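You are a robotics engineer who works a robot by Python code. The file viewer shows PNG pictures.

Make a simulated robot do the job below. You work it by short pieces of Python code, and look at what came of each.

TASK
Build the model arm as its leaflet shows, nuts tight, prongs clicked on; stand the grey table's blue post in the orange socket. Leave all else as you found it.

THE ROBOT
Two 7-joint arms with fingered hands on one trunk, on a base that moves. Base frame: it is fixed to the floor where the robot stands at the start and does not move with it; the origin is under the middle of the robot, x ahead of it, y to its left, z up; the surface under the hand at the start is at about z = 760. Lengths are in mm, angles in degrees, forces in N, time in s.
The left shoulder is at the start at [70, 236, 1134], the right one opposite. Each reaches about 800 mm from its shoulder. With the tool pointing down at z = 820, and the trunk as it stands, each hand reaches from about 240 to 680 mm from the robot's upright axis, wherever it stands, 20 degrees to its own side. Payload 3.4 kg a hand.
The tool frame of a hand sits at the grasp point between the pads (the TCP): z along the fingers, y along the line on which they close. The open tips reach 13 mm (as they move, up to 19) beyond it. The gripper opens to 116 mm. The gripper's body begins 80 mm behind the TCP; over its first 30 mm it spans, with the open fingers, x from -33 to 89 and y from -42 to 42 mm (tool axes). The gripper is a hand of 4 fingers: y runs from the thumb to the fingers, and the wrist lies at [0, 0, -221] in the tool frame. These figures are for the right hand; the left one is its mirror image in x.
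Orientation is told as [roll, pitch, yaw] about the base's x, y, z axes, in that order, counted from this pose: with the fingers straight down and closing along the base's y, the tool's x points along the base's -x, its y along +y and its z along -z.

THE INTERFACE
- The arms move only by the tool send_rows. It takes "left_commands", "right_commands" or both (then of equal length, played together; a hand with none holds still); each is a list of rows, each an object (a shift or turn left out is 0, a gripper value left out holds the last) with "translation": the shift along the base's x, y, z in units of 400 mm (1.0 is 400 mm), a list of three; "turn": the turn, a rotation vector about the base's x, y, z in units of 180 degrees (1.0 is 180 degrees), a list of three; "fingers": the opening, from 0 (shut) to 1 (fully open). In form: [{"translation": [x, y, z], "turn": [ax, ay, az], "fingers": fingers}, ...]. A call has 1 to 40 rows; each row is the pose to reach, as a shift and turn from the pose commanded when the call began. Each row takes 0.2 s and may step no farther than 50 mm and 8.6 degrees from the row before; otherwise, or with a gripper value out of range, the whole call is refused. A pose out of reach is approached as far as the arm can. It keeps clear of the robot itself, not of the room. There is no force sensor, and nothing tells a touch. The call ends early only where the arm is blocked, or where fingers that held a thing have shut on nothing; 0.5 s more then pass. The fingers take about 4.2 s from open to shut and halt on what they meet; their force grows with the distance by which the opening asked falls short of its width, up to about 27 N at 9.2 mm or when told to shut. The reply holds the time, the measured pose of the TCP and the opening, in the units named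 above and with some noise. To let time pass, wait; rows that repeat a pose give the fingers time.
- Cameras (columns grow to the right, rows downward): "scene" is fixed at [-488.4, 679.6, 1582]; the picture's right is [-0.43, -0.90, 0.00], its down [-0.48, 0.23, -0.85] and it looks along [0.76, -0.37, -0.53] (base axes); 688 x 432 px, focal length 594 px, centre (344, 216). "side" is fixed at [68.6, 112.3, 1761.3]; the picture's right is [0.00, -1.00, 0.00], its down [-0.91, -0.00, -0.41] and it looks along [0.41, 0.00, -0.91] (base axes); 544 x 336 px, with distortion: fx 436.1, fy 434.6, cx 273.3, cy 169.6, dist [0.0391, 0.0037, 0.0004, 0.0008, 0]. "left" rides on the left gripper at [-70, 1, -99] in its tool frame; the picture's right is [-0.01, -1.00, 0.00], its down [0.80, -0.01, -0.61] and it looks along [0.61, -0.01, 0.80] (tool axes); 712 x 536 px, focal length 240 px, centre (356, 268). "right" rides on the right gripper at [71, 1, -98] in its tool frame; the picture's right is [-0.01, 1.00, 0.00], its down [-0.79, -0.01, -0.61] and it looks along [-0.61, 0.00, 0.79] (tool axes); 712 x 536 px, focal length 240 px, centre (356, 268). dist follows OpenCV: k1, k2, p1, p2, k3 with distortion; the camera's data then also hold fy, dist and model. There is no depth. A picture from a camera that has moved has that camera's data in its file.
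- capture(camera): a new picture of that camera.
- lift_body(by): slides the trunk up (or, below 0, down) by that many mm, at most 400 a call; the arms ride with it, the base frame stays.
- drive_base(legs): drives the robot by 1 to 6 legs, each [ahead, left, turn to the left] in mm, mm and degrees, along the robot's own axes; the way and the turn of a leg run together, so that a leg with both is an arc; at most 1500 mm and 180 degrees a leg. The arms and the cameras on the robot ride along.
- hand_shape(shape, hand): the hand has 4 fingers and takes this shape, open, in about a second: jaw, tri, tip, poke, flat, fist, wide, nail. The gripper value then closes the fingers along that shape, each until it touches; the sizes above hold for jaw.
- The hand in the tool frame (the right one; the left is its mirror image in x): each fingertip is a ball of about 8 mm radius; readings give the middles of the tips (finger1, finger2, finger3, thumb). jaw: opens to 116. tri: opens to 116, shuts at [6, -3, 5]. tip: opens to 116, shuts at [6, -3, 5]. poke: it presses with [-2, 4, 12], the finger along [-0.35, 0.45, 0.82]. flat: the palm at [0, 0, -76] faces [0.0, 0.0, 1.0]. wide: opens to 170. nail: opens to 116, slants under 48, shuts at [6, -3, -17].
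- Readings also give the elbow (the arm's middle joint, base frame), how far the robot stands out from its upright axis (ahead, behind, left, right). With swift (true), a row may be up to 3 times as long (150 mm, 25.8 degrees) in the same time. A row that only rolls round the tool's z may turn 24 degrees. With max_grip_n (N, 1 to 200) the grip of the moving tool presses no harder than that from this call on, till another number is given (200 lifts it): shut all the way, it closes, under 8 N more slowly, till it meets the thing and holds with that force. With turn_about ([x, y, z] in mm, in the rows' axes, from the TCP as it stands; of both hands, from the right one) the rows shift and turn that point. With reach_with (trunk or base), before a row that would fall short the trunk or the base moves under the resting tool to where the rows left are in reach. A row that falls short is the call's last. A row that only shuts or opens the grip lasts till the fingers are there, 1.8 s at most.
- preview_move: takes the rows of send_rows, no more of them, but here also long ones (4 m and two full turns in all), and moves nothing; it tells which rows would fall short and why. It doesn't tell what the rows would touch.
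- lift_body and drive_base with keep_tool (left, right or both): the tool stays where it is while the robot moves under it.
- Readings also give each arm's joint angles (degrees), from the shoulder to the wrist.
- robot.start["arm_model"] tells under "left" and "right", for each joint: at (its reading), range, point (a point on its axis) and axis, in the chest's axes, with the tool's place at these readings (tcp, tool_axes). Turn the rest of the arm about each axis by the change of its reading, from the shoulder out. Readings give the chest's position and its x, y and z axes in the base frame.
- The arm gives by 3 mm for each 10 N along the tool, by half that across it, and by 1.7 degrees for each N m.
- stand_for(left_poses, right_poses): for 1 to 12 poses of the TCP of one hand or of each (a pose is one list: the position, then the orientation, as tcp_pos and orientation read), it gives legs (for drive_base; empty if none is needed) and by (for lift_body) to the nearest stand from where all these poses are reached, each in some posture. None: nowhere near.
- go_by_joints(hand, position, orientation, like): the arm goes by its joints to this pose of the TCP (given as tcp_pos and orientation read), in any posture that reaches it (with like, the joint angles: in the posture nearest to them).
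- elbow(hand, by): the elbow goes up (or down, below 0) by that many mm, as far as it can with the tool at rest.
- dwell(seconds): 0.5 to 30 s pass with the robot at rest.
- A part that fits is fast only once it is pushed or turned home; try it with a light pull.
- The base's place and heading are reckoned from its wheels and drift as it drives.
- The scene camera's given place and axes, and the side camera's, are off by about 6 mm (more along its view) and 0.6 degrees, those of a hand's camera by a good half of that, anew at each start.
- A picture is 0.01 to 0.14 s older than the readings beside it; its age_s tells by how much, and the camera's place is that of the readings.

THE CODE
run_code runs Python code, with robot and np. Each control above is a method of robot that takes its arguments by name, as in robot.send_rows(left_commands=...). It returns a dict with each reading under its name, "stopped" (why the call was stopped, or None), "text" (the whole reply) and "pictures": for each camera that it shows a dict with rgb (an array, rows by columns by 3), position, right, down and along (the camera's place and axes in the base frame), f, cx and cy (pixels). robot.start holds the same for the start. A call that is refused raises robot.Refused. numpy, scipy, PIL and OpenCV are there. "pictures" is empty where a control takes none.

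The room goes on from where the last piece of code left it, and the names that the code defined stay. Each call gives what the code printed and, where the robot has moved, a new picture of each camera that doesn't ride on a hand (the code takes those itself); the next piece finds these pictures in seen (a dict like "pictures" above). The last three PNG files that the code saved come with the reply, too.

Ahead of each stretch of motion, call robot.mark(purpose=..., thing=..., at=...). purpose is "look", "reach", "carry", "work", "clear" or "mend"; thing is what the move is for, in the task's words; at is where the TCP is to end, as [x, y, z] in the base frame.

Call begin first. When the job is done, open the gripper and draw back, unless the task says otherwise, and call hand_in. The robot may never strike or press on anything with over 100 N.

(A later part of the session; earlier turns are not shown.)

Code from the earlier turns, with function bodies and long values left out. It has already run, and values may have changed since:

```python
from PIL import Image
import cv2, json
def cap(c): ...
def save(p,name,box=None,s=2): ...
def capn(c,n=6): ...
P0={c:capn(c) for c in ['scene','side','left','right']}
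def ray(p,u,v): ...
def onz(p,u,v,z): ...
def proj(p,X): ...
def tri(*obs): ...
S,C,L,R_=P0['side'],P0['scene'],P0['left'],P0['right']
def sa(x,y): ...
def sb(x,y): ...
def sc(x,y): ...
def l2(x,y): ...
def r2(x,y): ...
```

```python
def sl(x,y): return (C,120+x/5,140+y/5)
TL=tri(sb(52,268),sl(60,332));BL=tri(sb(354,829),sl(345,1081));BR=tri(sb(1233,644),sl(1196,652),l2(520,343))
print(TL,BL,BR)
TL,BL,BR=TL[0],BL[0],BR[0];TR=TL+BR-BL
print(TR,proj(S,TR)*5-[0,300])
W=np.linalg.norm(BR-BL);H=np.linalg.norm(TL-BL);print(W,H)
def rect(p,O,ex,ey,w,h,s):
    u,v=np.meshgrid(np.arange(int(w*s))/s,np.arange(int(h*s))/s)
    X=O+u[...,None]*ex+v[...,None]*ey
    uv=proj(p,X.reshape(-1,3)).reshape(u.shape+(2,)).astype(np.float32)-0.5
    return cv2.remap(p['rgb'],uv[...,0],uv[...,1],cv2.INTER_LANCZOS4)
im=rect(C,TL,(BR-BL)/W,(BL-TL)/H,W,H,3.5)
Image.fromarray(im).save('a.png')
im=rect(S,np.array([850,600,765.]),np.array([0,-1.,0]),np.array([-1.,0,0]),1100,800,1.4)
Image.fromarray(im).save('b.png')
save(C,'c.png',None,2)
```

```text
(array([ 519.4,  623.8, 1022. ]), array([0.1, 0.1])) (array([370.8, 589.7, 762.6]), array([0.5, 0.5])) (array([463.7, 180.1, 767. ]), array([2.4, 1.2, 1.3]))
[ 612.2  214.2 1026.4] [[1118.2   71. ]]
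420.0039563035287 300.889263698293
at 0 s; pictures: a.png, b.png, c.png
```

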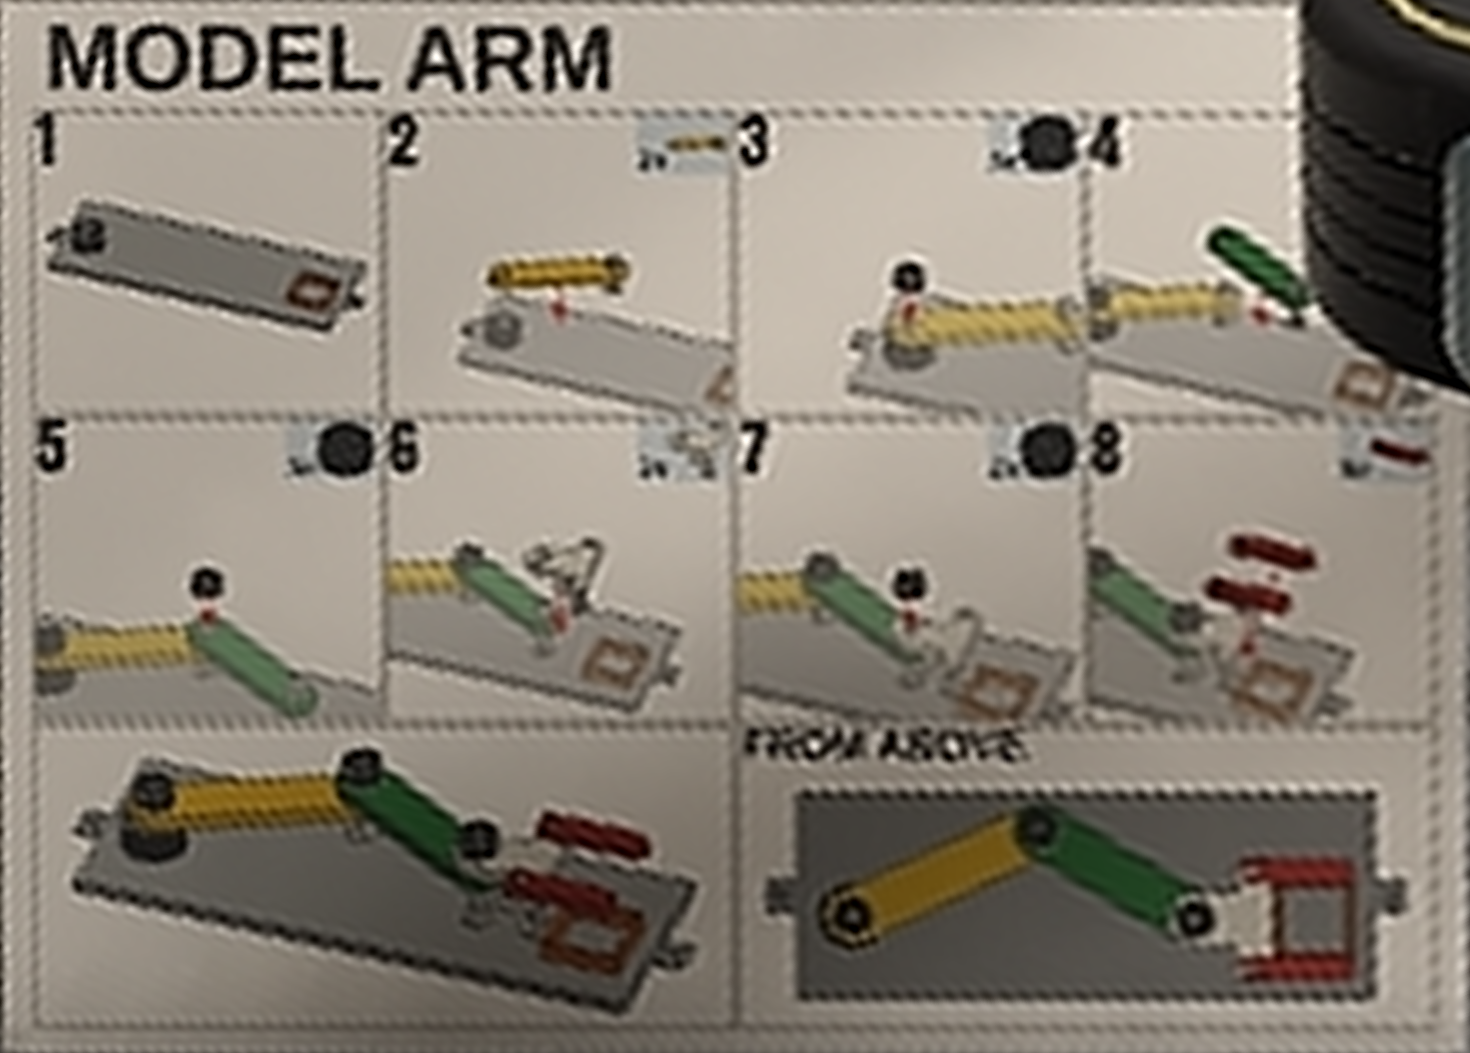

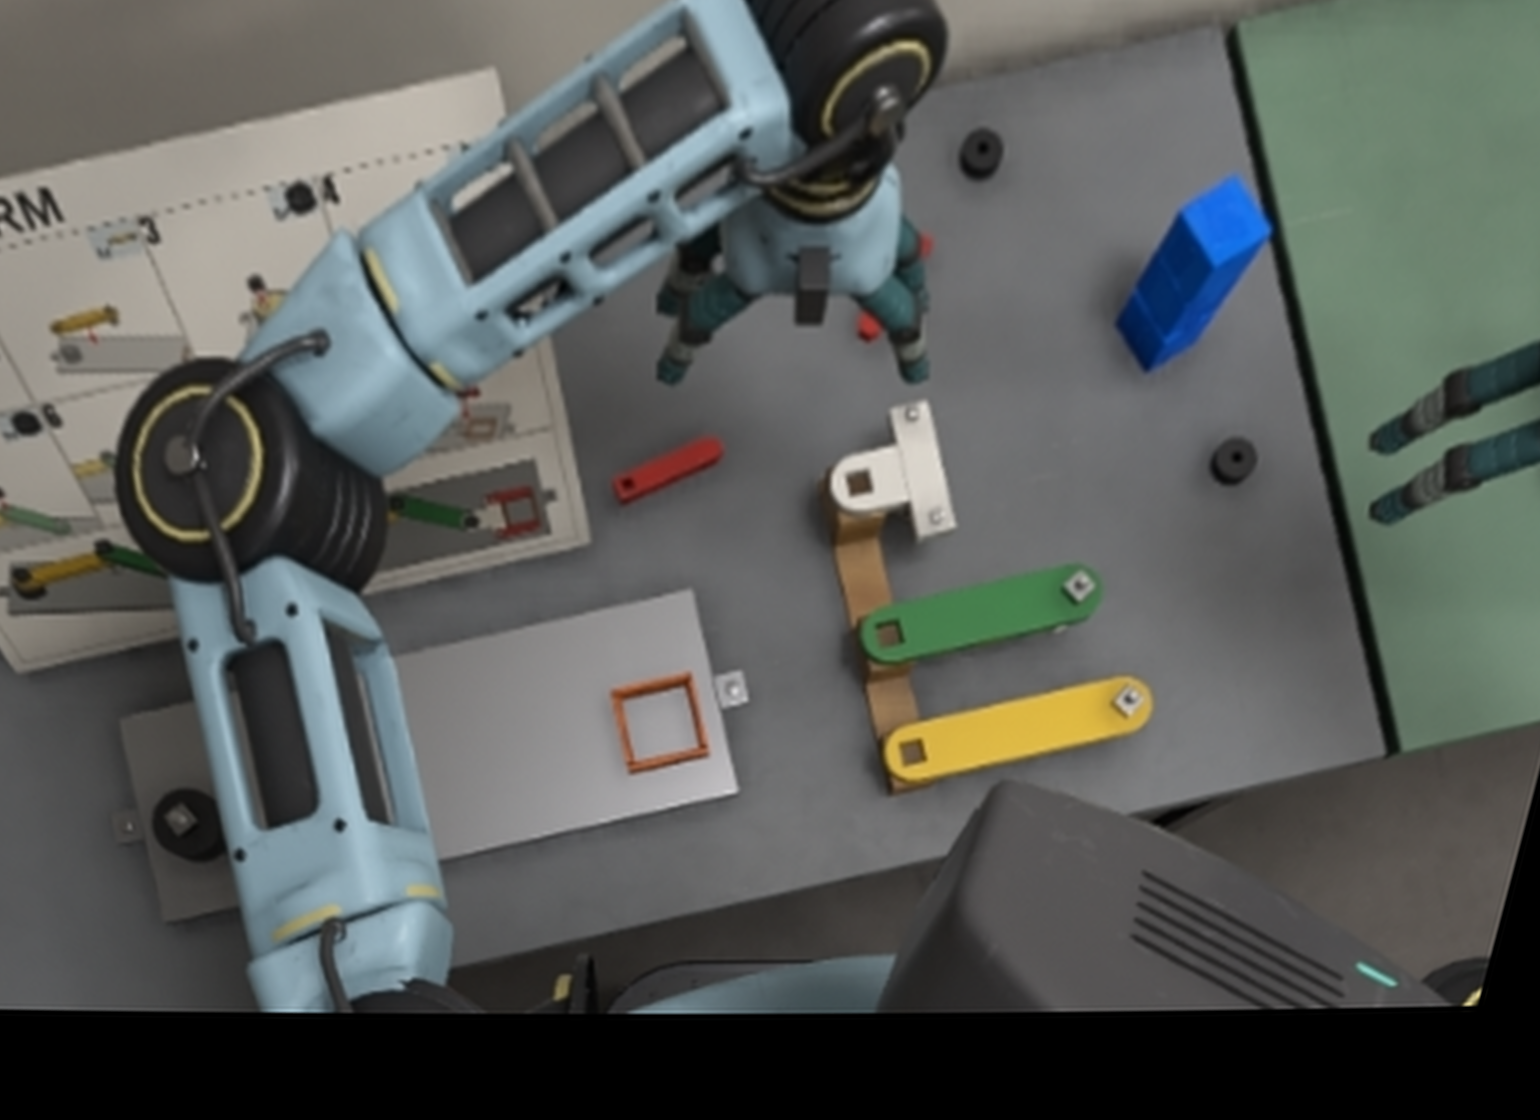

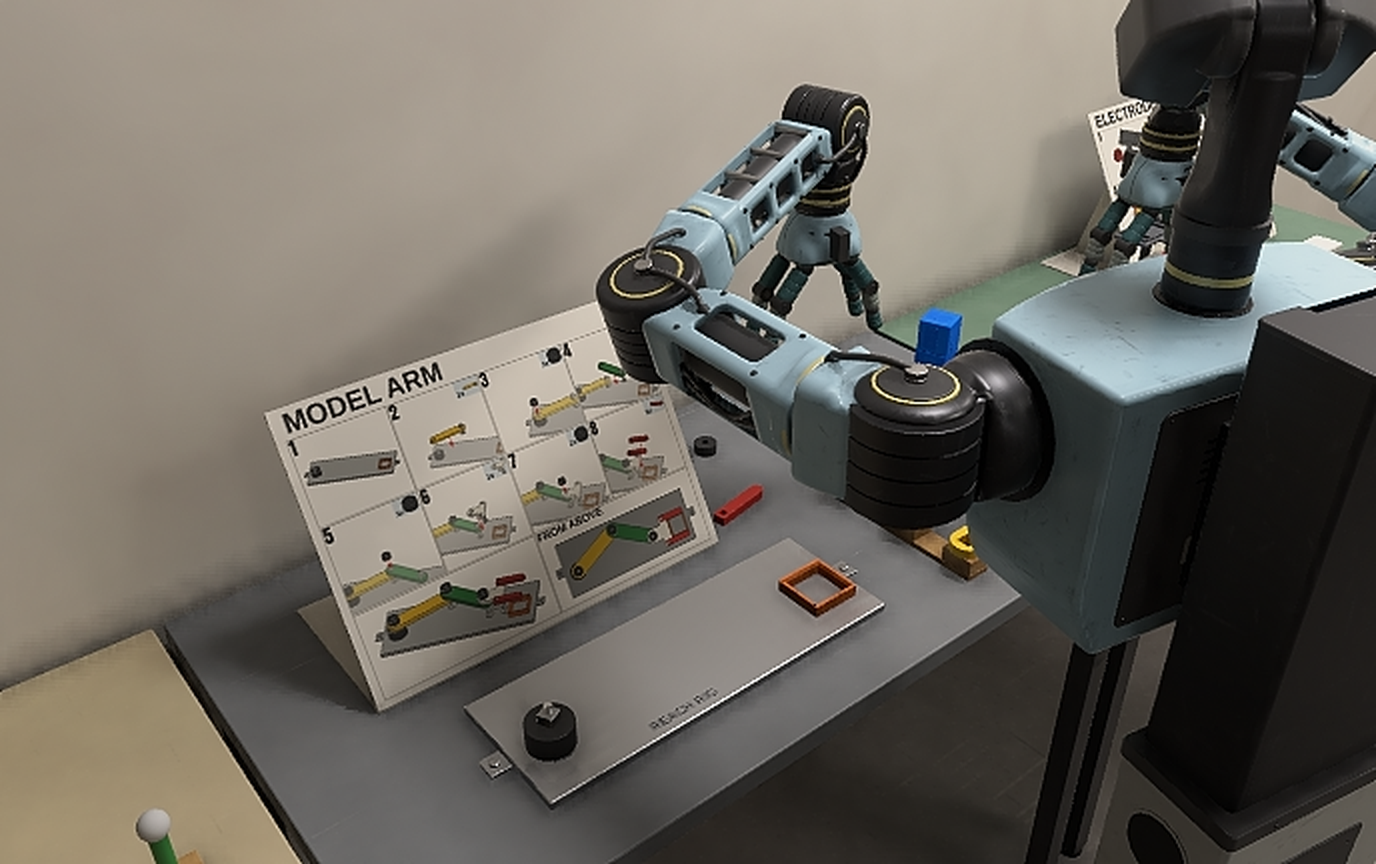

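```python
from scipy.spatial.transform import Rotation as Rot, Slerp
from scipy.optimize import least_squares
np.set_printoptions(precision=2,suppress=True,linewidth=160)
r=robot.capture(camera='left');print(r.keys())
for i in range(5):
    p=cap('left');print(p['position'],p['right']*100,p['down']*100,p['along']*100)
R0=np.diag([-1.,1,-1])
def Rof(o): return Rot.from_euler('xyz',o,degrees=True).as_matrix()@R0
def oof(R): return Rot.from_matrix(R@R0.T).as_euler('xyz',degrees=True)
print([m for m in dir(robot) if not m.startswith('_')])
tests={'yel':[320,-116,800,0,0,102],'yelP':[302,395,805,0,0,127],'grn':[395,-90,812,0,0,102],'grnP':[330,272,815,0,0,73],'wh':[486,-30,825,0,0,102],'whP':[318,180,828,0,0,102],
'nut3':[647,107,778,0,0,0],'nut2':[738,-99,778,0,0,0],'nut1':[518,-278,778,0,0,0],'pr1':[514,124,778,0,0,113],'pr2':[640,-35,778,0,0,-30],'post':[613,-225,870,0,0,30],'J1':[258,456,820,0,0,0],'J2':[348,336,830,0,0,0],'J3':[312,210,840,0,0,0],'sock':[333,130,875,0,0,12]}
for k,v in tests.items():
    a=robot.stand_for(left_poses=[v]);b=robot.stand_for(right_poses=[v])
    print(k,'L',a['text'].replace('\n',' '),'| R',b['text'].replace('\n',' '))
```

```text
dict_keys(['stopped', 'text', 'taken', 'pictures'])
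[ 557.7   54.3 1100. ] [   1.03 -100.      0.09] [-79.39  -0.77  60.8 ] [-60.8   -0.7  -79.39]
[ 557.7   54.3 1100. ] [   1.03 -100.      0.09] [-79.39  -0.77  60.8 ] [-60.8   -0.7  -79.39]
[ 557.7   54.3 1100. ] [   1.03 -100.      0.09] [-79.39  -0.77  60.8 ] [-60.8   -0.7  -79.39]
[ 557.7   54.3 1100. ] [   1.03 -100.      0.09] [-79.39  -0.77  60.8 ] [-60.8   -0.7  -79.39]
[ 557.7   54.3 1100. ] [   1.03 -100.      0.09] [-79.39  -0.77  60.8 ] [-60.8   -0.7  -79.39]
['Refused', 'start']
yel L legs: [] by: 0.0 | R legs: [] by: 0.0
yelP L legs: [] by: 0.0 | R legs: [[75.0, 225.0, 0.0]] by: 0.0
grn L legs: [] by: -100.0 | R legs: [] by: 0.0
grnP L legs: [] by: 0.0 | R legs: [[0.0, 150.0, 0.0]] by: 0.0
wh L legs: [[75.0, 0.0, 0.0]] by: 0.0 | R legs: [] by: -100.0
whP L legs: [] by: 0.0 | R legs: [[0.0, 75.0, 0.0]] by: 0.0
nut3 L legs: [[150.0, -75.0, 0.0]] by: 0.0 | R legs: [[150.0, 225.0, 0.0]] by: 0.0
nut2 L legs: [[225.0, -75.0, 0.0], [0.0, 0.0, -15.0]] by: -100.0 | R legs: [[225.0, 0.0, 0.0]] by: -100.0
nut1 L legs: [[75.0, -150.0, 0.0], [0.0, 0.0, -15.0]] by: -100.0 | R legs: [] by: -100.0
pr1 L legs: [] by: -100.0 | R legs: [[150.0, 75.0, 0.0]] by: 0.0
pr2 L legs: [[225.0, 0.0, 0.0]] by: 0.0 | R legs: [[150.0, 75.0, 0.0]] by: 0.0
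post L legs: [[75.0, -225.0, 0.0], [0.0, 0.0, -15.0]] by: 0.0 | R legs: [[75.0, 0.0, 0.0]] by: 0.0
J1 L legs: [] by: 0.0 | R legs: [[0.0, 300.0, 0.0]] by: 0.0
J2 L legs: [] by: 0.0 | R legs: [[0.0, 225.0, 0.0]] by: 0.0
J3 L legs: [] by: 0.0 | R legs: [[0.0, 75.0, 0.0]] by: 0.0
sock L legs: [] by: 0.0 | R legs: [] by: 0.0
at 0 s; pictures: scene, side
```

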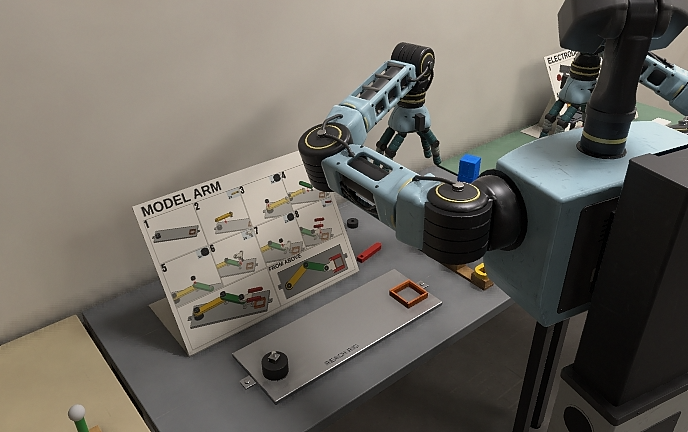

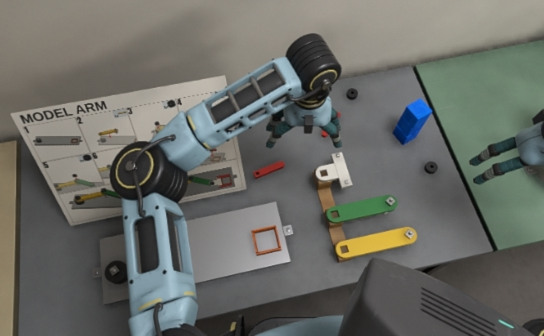

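```python
AM=robot.start['arm_model']
def fk(hand,q):
    m=AM[hand];T=np.eye(4);pts=[]
    for i in range(7):
        a=np.array(m['axis'][i]);a/=np.linalg.norm(a);p=np.array(m['point'][i])
        pts.append(T[:3,:3]@p+T[:3,3])
        Ri=Rot.from_rotvec(a*np.radians(q[i]-m['at'][i])).as_matrix()
        Ti=np.eye(4);Ti[:3,:3]=Ri;Ti[:3,3]=p-Ri@p;T=T@Ti
    return T[:3,:3]@np.array(m['tcp'])+T[:3,3],T[:3,:3]@np.array(m['tool_axes']).T,np.array(pts)
ST=dict(robot.start)
def Rz(a): return Rot.from_euler('z',a,degrees=True).as_matrix()
def prev(hand,poses):
    p0=np.array(ST[hand+'_tcp_pos']);Rc=Rof(ST[hand+'_orientation'])
    rows=[{'translation':((np.array(v[:3])-p0)/400).tolist(),'turn':(Rot.from_matrix(Rof(v[3:6])@Rc.T).as_rotvec()/np.pi).tolist()} for v in poses]
    return robot.preview_move(**{hand+'_commands':rows})
for stand in [(20,120,35),(30,130,30)]:
    print(stand)
    for k,v in tests.items():
        p=Rz(-stand[2])@(np.array(v[:3])-[stand[0],stand[1],0])
        try: t=prev('right',[list(p)+[0,0,-40]])['text']
        except robot.Refused as e: t=str(e)
        print(' ',k,p,t.replace('\n',' | '))
```

```text
by 100.0 mm; with reach_with the robot looks for a place from which the rows are in reach) | right fingertips at the last pose, as now bent (base frame): [[138.0, -302.0, 796.0], [167.0, -327.0, 796.0], [82.0, -428.0, 796.0], [53.0, -403.0, 796.0]]
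  yelP [388.73  63.52 805.  ] every row is in reach | right fingertips at the last pose, as now bent (base frame): [[417.0, 127.0, 801.0], [446.0, 102.0, 801.0], [361.0, 1.0, 801.0], [332.0, 26.0, 801.0]]
  grn [ 186.73 -387.11  812.  ] right hand would fall short: row 1 (row 1: joint 4 at its end (1 is at the shoulder); short by 110.0 mm and 14.0 degrees; the last pose is in reach with the trunk moved by 50.0 mm; with reach_with the robot looks for a place from which the rows are in reach) | right fingertips at the last pose, as now bent (base frame): [[215.0, -324.0, 808.0], [244.0, -348.0, 808.0], [159.0, -449.0, 808.0], [130.0, -425.0, 808.0]]
  grnP [341.12 -53.3  815.  ] every row is in reach | right fingertips at the last pose, as now bent (base frame): [[369.0, 10.0, 811.0], [398.0, -14.0, 811.0], [313.0, -115.0, 811.0], [284.0, -91.0, 811.0]]
  wh [ 295.69 -390.16  825.  ] every row is in reach | right fingertips at the last pose, as now bent (base frame): [[324.0, -327.0, 821.0], [353.0, -351.0, 821.0], [268.0, -452.0, 821.0], [239.0, -428.0, 821.0]]
  whP [ 278.52 -121.78  828.  ] every row is in reach | right fingertips at the last pose, as now bent (base frame): [[306.0, -59.0, 824.0], [335.0, -83.0, 824.0], [250.0, -184.0, 824.0], [221.0, -160.0, 824.0]]
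  nut3 [ 506.15 -370.28  778.  ] every row is in reach | right fingertips at the last pose, as now bent (base frame): [[534.0, -307.0, 774.0], [563.0, -331.0, 774.0], [478.0, -432.0, 774.0], [449.0, -408.0, 774.0]]
  nut2 [ 462.54 -591.22  778.  ] every row is in reach | right fingertips at the last pose, as now bent (base frame): [[490.0, -528.0, 774.0], [519.0, -552.0, 774.0], [434.0, -653.0, 774.0], [405.0, -629.0, 774.0]]
  nut1 [ 179.65 -611.66  778.  ] every row is in reach | right fingertips at the last pose, as now bent (base frame): [[208.0, -548.0, 774.0], [237.0, -573.0, 774.0], [152.0, -674.0, 774.0], [123.0, -649.0, 774.0]]
  pr1 [ 406.96 -280.07  778.  ] every row is in reach | right fingertips at the last pose, as now bent (base frame): [[435.0, -217.0, 774.0], [464.0, -241.0, 774.0], [379.0, -342.0, 774.0], [350.0, -318.0, 774.0]]
  pr2 [ 418.97 -482.59  778.  ] every row is in reach | right fingertips at the last pose, as now bent (base frame): [[447.0, -419.0, 774.0], [476.0, -444.0, 774.0], [391.0, -545.0, 774.0], [362.0, -520.0, 774.0]]
  post [ 287.87 -622.74  870.  ] every row is in reach | right fingertips at the last pose, as now bent (base frame): [[316.0, -559.0, 866.0], [345.0, -584.0, 866.0], [260.0, -685.0, 866.0], [231.0, -660.0, 866.0]]
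  J1 [387.68 138.72 820.  ] every row is in reach | right fingertips at the last pose, as now bent (base frame): [[416.0, 202.0, 816.0], [445.0, 178.0, 816.0], [360.0, 77.0, 816.0], [331.0, 101.0, 816.0]]
  J2 [392.57 -11.2  830.  ] every row is in reach | right fingertips at the last pose, as now bent (base frame): [[421.0, 52.0, 826.0], [450.0, 28.0, 826.0], [365.0, -73.0, 826.0], [336.0, -49.0, 826.0]]
  J3 [290.81 -93.76 840.  ] every row is in reach | right fingertips at the last pose, as now bent (base frame): [[319.0, -31.0, 836.0], [348.0, -55.0, 836.0], [263.0, -156.0, 836.0], [234.0, -132.0, 836.0]]
  sock [ 262.13 -171.34  875.  ] right hand would fall short: row 1 (row 1: joint 4 at its end (1 is at the shoulder); short by 75.0 mm and 12.0 degrees; the last pose is in reach with the trunk moved by 100.0 mm; with reach_with the robot looks for a place from which the rows are in reach) | right fingertips at the last pose, as now bent (base frame): [[290.0, -108.0, 871.0], [319.0, -132.0, 871.0], [234.0, -233.0, 871.0], [205.0, -209.0, 871.0]]
(30, 130, 30)
  yel [ 128.15 -358.04  800.  ] right hand would fall short: row 1 (row 1: joint 4 at its end (1 is at the shoulder); short by 198.0 mm and 22.0 degrees; the last pose is in reach with the trunk moved by 100.0 mm; with reach_with the robot looks for a place from which the rows are in reach) | right fingertips at the last pose, as now bent (base frame): [[156.0, -295.0, 796.0], [185.0, -319.0, 796.0], [100.0, -420.0, 796.0], [71.0, -396.0, 796.0]]
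  yelP [368.06  93.5  805.  ] every row is in reach | right fingertips at the last pose, as now bent (base frame): [[396.0, 157.0, 801.0], [425.0, 132.0, 801.0], [340.0, 31.0, 801.0], [311.0, 56.0, 801.0]]
  grn [ 206.1  -373.03  812.  ] right hand would fall short: row 1 (row 1: joint 4 at its end (1 is at the shoulder); short by 91.0 mm and 13.0 degrees; the last pose is in reach with the trunk moved by 50.0 mm; with reach_with the robot looks for a place from which the rows are in reach) | right fingertips at the last pose, as now bent (base frame): [[234.0, -310.0, 808.0], [263.0, -334.0, 808.0], [178.0, -435.0, 808.0], [149.0, -411.0, 808.0]]
  grnP [330.81 -27.02 815.  ] every row is in reach | right fingertips at the last pose, as now bent (base frame): [[359.0, 36.0, 811.0], [388.0, 12.0, 811.0], [303.0, -89.0, 811.0], [274.0, -65.0, 811.0]]
  wh [ 314.91 -366.56  825.  ] every row is in reach | right fingertips at the last pose, as now bent (base frame): [[343.0, -303.0, 821.0], [372.0, -328.0, 821.0], [287.0, -429.0, 821.0], [258.0, -404.0, 821.0]]
  whP [ 274.42 -100.7   828.  ] every row is in reach | right fingertips at the last pose, as now bent (base frame): [[302.0, -37.0, 824.0], [331.0, -62.0, 824.0], [246.0, -163.0, 824.0], [217.0, -138.0, 824.0]]
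  nut3 [ 522.84 -328.42  778.  ] every row is in reach | right fingertips at the last pose, as now bent (base frame): [[551.0, -265.0, 774.0], [580.0, -290.0, 774.0], [495.0, -391.0, 774.0], [466.0, -366.0, 774.0]]
  nut2 [ 498.65 -552.32  778.  ] every row is in reach | right fingertips at the last pose, as now bent (base frame): [[527.0, -489.0, 774.0], [556.0, -513.0, 774.0], [471.0, -614.0, 774.0], [442.0, -590.0, 774.0]]
  nut1 [ 218.62 -597.34  778.  ] every row is in reach | right fingertips at the last pose, as now bent (base frame): [[247.0, -534.0, 774.0], [276.0, -558.0, 774.0], [191.0, -659.0, 774.0], [162.0, -635.0, 774.0]]
  pr1 [ 416.16 -247.2   778.  ] every row is in reach | right fingertips at the last pose, as now bent (base frame): [[444.0, -184.0, 774.0], [473.0, -208.0, 774.0], [388.0, -309.0, 774.0], [359.0, -285.0, 774.0]]
  pr2 [ 445.78 -447.89  778.  ] every row is in reach | right fingertips at the last pose, as now bent (base frame): [[474.0, -385.0, 774.0], [503.0, -409.0, 774.0], [418.0, -510.0, 774.0], [389.0, -486.0, 774.0]]
  post [ 327.39 -598.94  870.  ] every row is in reach | right fingertips at the last pose, as now bent (base frame): [[355.0, -536.0, 866.0], [384.0, -560.0, 866.0], [299.0, -661.0, 866.0], [270.0, -637.0, 866.0]]
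  J1 [360.45 168.32 820.  ] every row is in reach | right fingertips at the last pose, as now bent (base frame): [[388.0, 232.0, 816.0], [417.0, 207.0, 816.0], [332.0, 106.0, 816.0], [303.0, 131.0, 816.0]]
  J2 [378.4  19.4 830. ] every row is in reach | right fingertips at the last pose, as now bent (base frame): [[406.0, 83.0, 826.0], [435.0, 58.0, 826.0], [350.0, -43.0, 826.0], [321.0, -18.0, 826.0]]
  J3 [284.22 -71.72 840.  ] every row is in reach | right fingertips at the last pose, as now bent (base frame): [[312.0, -8.0, 836.0], [341.0, -33.0, 836.0], [256.0, -134.0, 836.0], [227.0, -109.0, 836.0]]
  sock [ 262.41 -151.5   875.  ] right hand would fall short: row 1 (row 1: joint 4 at its end (1 is at the shoulder); short by 74.0 mm and 11.0 degrees; the last pose is in reach with the trunk moved by 100.0 mm; with reach_with the robot looks for a place from which the rows are in reach) | right fingertips at the last pose, as now bent (base frame): [[290.0, -88.0, 871.0], [319.0, -113.0, 871.0], [234.0, -214.0, 871.0], [205.0, -189.0, 871.0]]
at 0 s; pictures: scene, side
```

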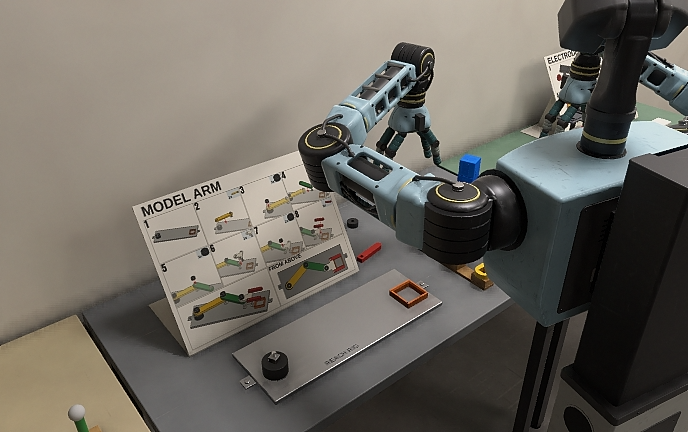

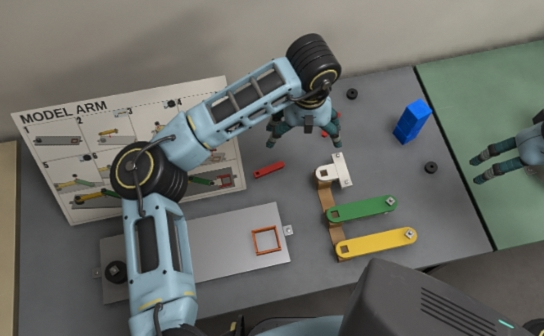

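```python
CMD={h:[np.array(ST[h+'_tcp_pos'],float),np.zeros(3)] for h in ['left','right']}   # position, rpy (yaw unwrapped)
LOG=[]
def upd(r,show=None):
    ST.update({k:v for k,v in r.items() if k not in('pictures','text')})
    LOG.append((dict(ST),{h:[CMD[h][0].copy(),CMD[h][1].copy()] for h in CMD}))
    if r.get('stopped'): print('STOPPED',r['stopped']);print(r['text'])
    for h in (show or []):
        print('t',ST['t'],h,'pos',ST[h+'_tcp_pos'],'ori',ST[h+'_orientation'],'err',np.array(ST[h+'_tcp_pos'])-CMD[h][0],'w',ST[h+'_grip_width'])
        print('   tips',ST[h+'_fingertips'],'q',ST[h+'_joint angles'],'elb',ST[h+'_elbow'],'chest',ST['chest position'])
def plan(hand,wps,v=40,w=8.0,n=None,blend=0,ease=True):
    # wps: list of [x,y,z,yaw] or [x,y,z,r,p,y]
    pts=[np.r_[CMD[hand][0],CMD[hand][1]]]+[np.array(a if len(a)==6 else [a[0],a[1],a[2],0,0,a[3]],float) for a in wps]
    if blend and len(pts)>2:
        q=[pts[0]]
        for i in range(1,len(pts)-1):
            a,b,c=pts[i-1],pts[i],pts[i+1]
            fa=min(.5,blend/max(np.linalg.norm((b-a)[:3]),1e-6));fc=min(.5,blend/max(np.linalg.norm((c-b)[:3]),1e-6))
            A=b+(a-b)*fa;Cc=b+(c-b)*fc
            for t in np.linspace(0,1,8): q.append((1-t)**2*A+2*t*(1-t)*b+t*t*Cc)
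        q.append(pts[-1]);pts=q
    pts=np.array(pts);d=np.diff(pts,axis=0)
    s=np.r_[0,np.cumsum(np.maximum(np.linalg.norm(d[:,:3],axis=1)/v,np.linalg.norm(d[:,3:],axis=1)/w)+1e-9)]
    T=s[-1]
    N=max(1,int(np.ceil(T-1e-6)))
    if ease and T>1.5: N=int(np.ceil(T+1.0))
    if n: N=max(N,n)
    wgt=np.ones(N)
    if ease and N>=3: wgt[0]=wgt[-1]=.5
    t=np.cumsum(wgt)/wgt.sum()*T
    return np.array([np.interp(t,s,pts[:,k]) for k in range(6)]).T
def rows_of(hand,poses,f=None):
    p0,o0=CMD[hand];Rc=Rof(o0);rows=[]
    for i,a in enumerate(poses):
        row={'translation':((a[:3]-p0)/400).tolist(),'turn':(Rot.from_matrix(Rof(a[3:])@Rc.T).as_rotvec()/np.pi).tolist()}
        fi=f[i] if isinstance(f,(list,np.ndarray)) else f
        if fi is not None: row['fingers']=float(np.clip(fi/116,0,1))
        rows.append(row)
    return rows
def play(hand,poses,f=None,show=True,**kw):
    r=robot.send_rows(**{hand+'_commands':rows_of(hand,poses,f)},**kw)
    CMD[hand]=[np.array(poses[-1][:3]),np.array(poses[-1][3:])]
    upd(r,[hand] if show else None)
    return r
def go(hand,wps,f=None,v=40,w=8.0,n=None,blend=0,ease=True,show=True,**kw):
    return play(hand,plan(hand,wps,v,w,n,blend,ease),f,show,**kw)
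def check(hand,wps,**k):
    ps=plan(hand,wps,**k)
    t=robot.preview_move(**{hand+'_commands':rows_of(hand,ps)})['text'];print(len(ps),'rows:',t.split('\n')[0]);return t.startswith('every')
q=np.array(ST['left_joint angles']);q[3]=144;a=fk('left',q)[2];print('min dist',np.linalg.norm(a[5]-a[1]));q[3]=10;a=fk('left',q)[2];print('max',np.linalg.norm(a[5]-a[1]))
wp=[[330,-105,900,95],[319,-116,860,102]]
if check('left',wp,blend=30):
    robot.mark(purpose='reach',thing='yellow link',at=[319,-116,802])
    r=go('left',wp,f=58,blend=30)
    print(r['text'])
    L1=capn('left');save(L1,'a.png',None,2)
```

```text
min dist 234.50279484074426
max 579.7532509774871
14 rows: every row is in reach
t 3.4 left pos [318.0, -116.3, 860.4] ori [0.0, 0.1, 102.2] err [-1.  -0.3  0.4] w 57.5
   tips [[-19.3, 36.7, 4.3], [19.3, 37.0, 4.1], [19.0, -36.7, 5.0], [-18.7, -36.8, 5.1]] q [81.3, -3.8, -92.5, 95.4, -98.9, 88.7, 111.6] elb [339.7, 187.6, 1089.9] chest [3.4, -1.3, 1132.9]
t: 3.4
left_tcp_pos: [318.0, -116.3, 860.4]
left_orientation: [0.0, 0.1, 102.2]
left_grip_width: 57.5
left_shape: jaw
left_fingertips: [[-19.3, 36.7, 4.3], [19.3, 37.0, 4.1], [19.0, -36.7, 5.0], [-18.7, -36.8, 5.1]]
left_joint angles: [81.3, -3.8, -92.5, 95.4, -98.9, 88.7, 111.6]
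left_elbow: [339.7, 187.6, 1089.9]
right_tcp_pos: [398.7, -326.6, 1025.5]
right_orientation: [0.0, 0.0, 0.1]
right_grip_width: 116.1
right_shape: jaw
right_fingertips: [[18.5, 65.8, 5.2], [-18.5, 66.3, 5.2], [-18.8, -66.4, 5.0], [19.4, -65.5, 4.7]]
right_joint angles: [70.3, 71.7, -46.3, 115.3, 95.3, -115.1, -47.6]
right_elbow: [174.0, -488.7, 1115.6]
left joints allow a turn about the tool's z of: [280.0, -60.0]
trunk travel left (down, up): [-641.0, 299.0]
robot x, y, heading: [-0.9, 0.5, 0.1]
stands out: [451.0, 263.0, 290.0, 563.0]
chest position: [3.4, -1.3, 1132.9]
chest axes: [[1.0, 0.0, -0.0024], [0.0, 1.0, 0.0015], [0.0024, -0.0015, 1.0]]
at 3 s; pictures: scene, side, a.png
```

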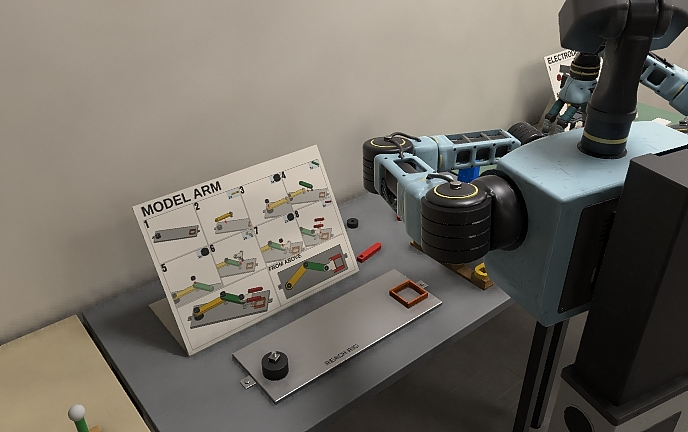

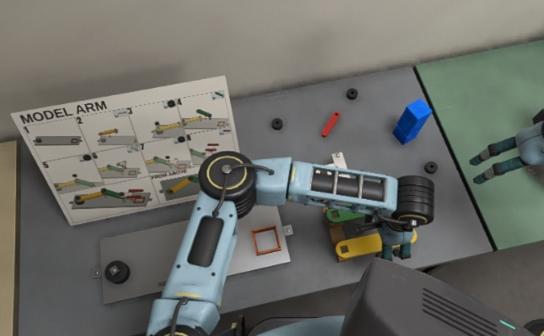

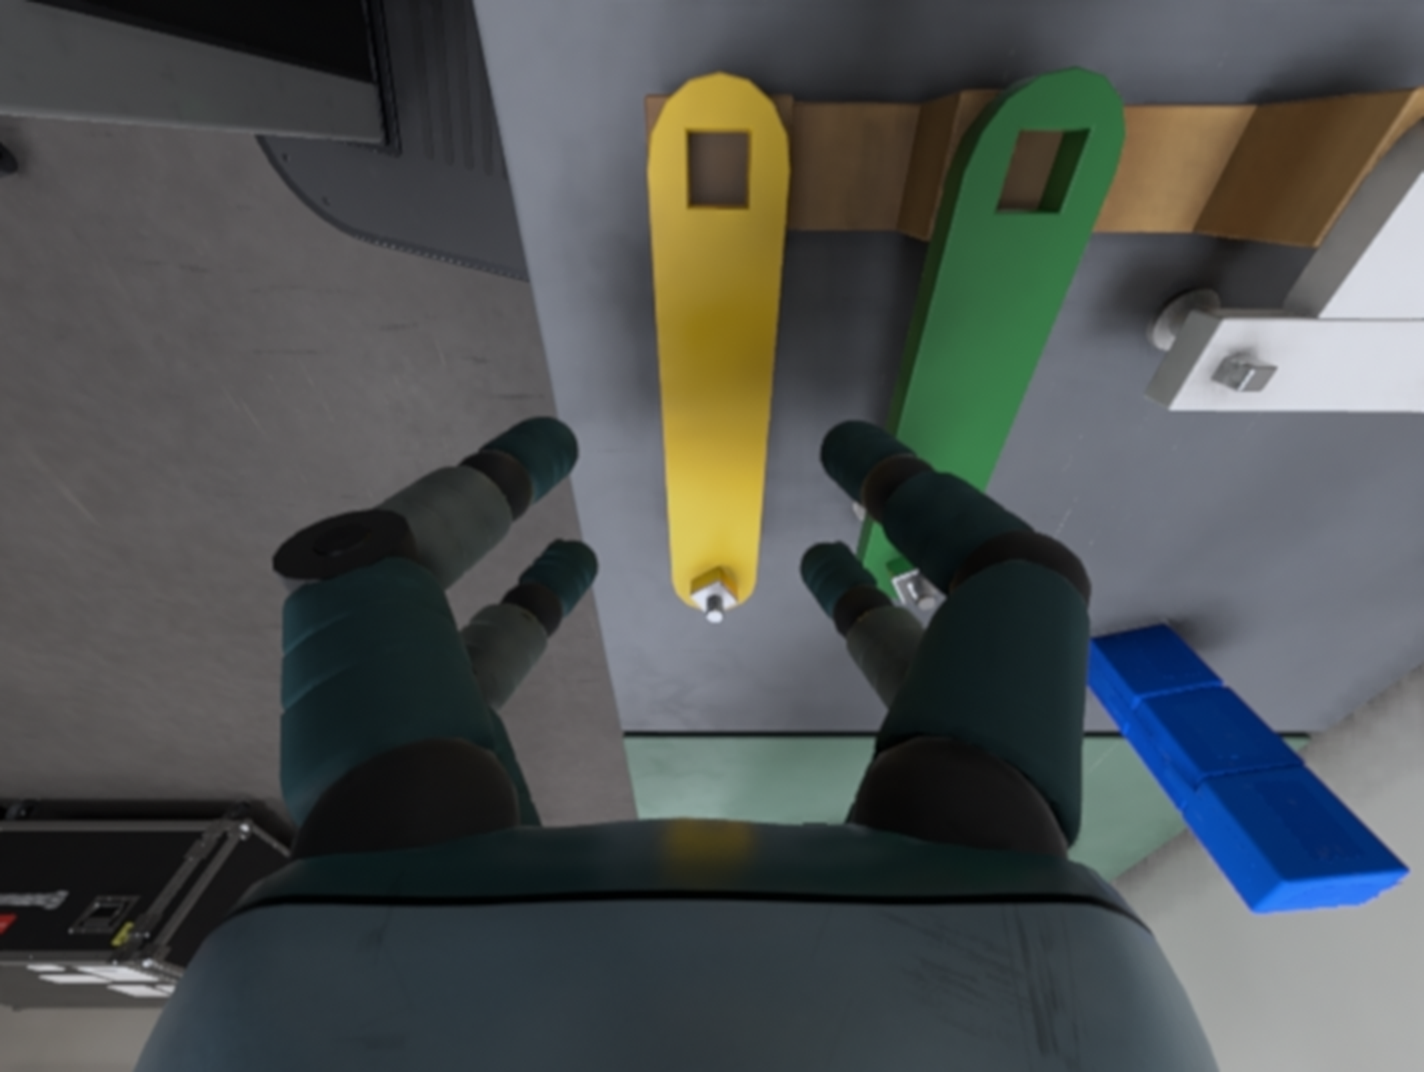

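```python
def snap(h,n=6):
    p=capn(h,n);p['cam']=h
    if h in('left','right'):
        p['tcp']=np.array(ST[h+'_tcp_pos']);p['ori']=np.array(ST[h+'_orientation']);p['tips']=np.array(ST[h+'_fingertips']);p['cmd']=np.r_[CMD[h][0],CMD[h][1]]
    return p
L1=snap('left');S1=snap('side');C1=snap('scene')
for h,p in (('left',L),('right',R_)):
    p['cam']=h;p['tcp']=np.array(robot.start[h+'_tcp_pos']);p['ori']=np.array(robot.start[h+'_orientation']);p['tips']=np.array(robot.start[h+'_fingertips'])
S['cam']='side';C['cam']='scene'
for p in (L,L1,R_):
    Rt=Rof(p['ori']);print(Rt.T@(p['position']-p['tcp']),np.round(Rt.T@np.c_[p['right'],p['down'],p['along']]*1000).T.ravel())
save(L1,'a.png',(310,20,580,140),6)
save(L1,'b.png',(220,190,500,330),6)
im=rect(C1,TL,(BR-BL)/W,(BL-TL)/H,W,H,3.5)
Image.fromarray(im).save('c.png')
```

```text
[-69.03   2.37 -99.12] [  -10. -1000.    -3.   795.    -7.  -607.   607.    -8.   795.]
[-70.89   1.21 -95.82] [   -9. -1000.     0.   794.    -7.  -607.   607.    -5.   794.]
[ 69.8   -0.15 -99.1 ] [ -11. 1000.   -3. -796.  -11. -605. -605.   -5.  796.]
at 3 s; pictures: a.png, b.png, c.png
```

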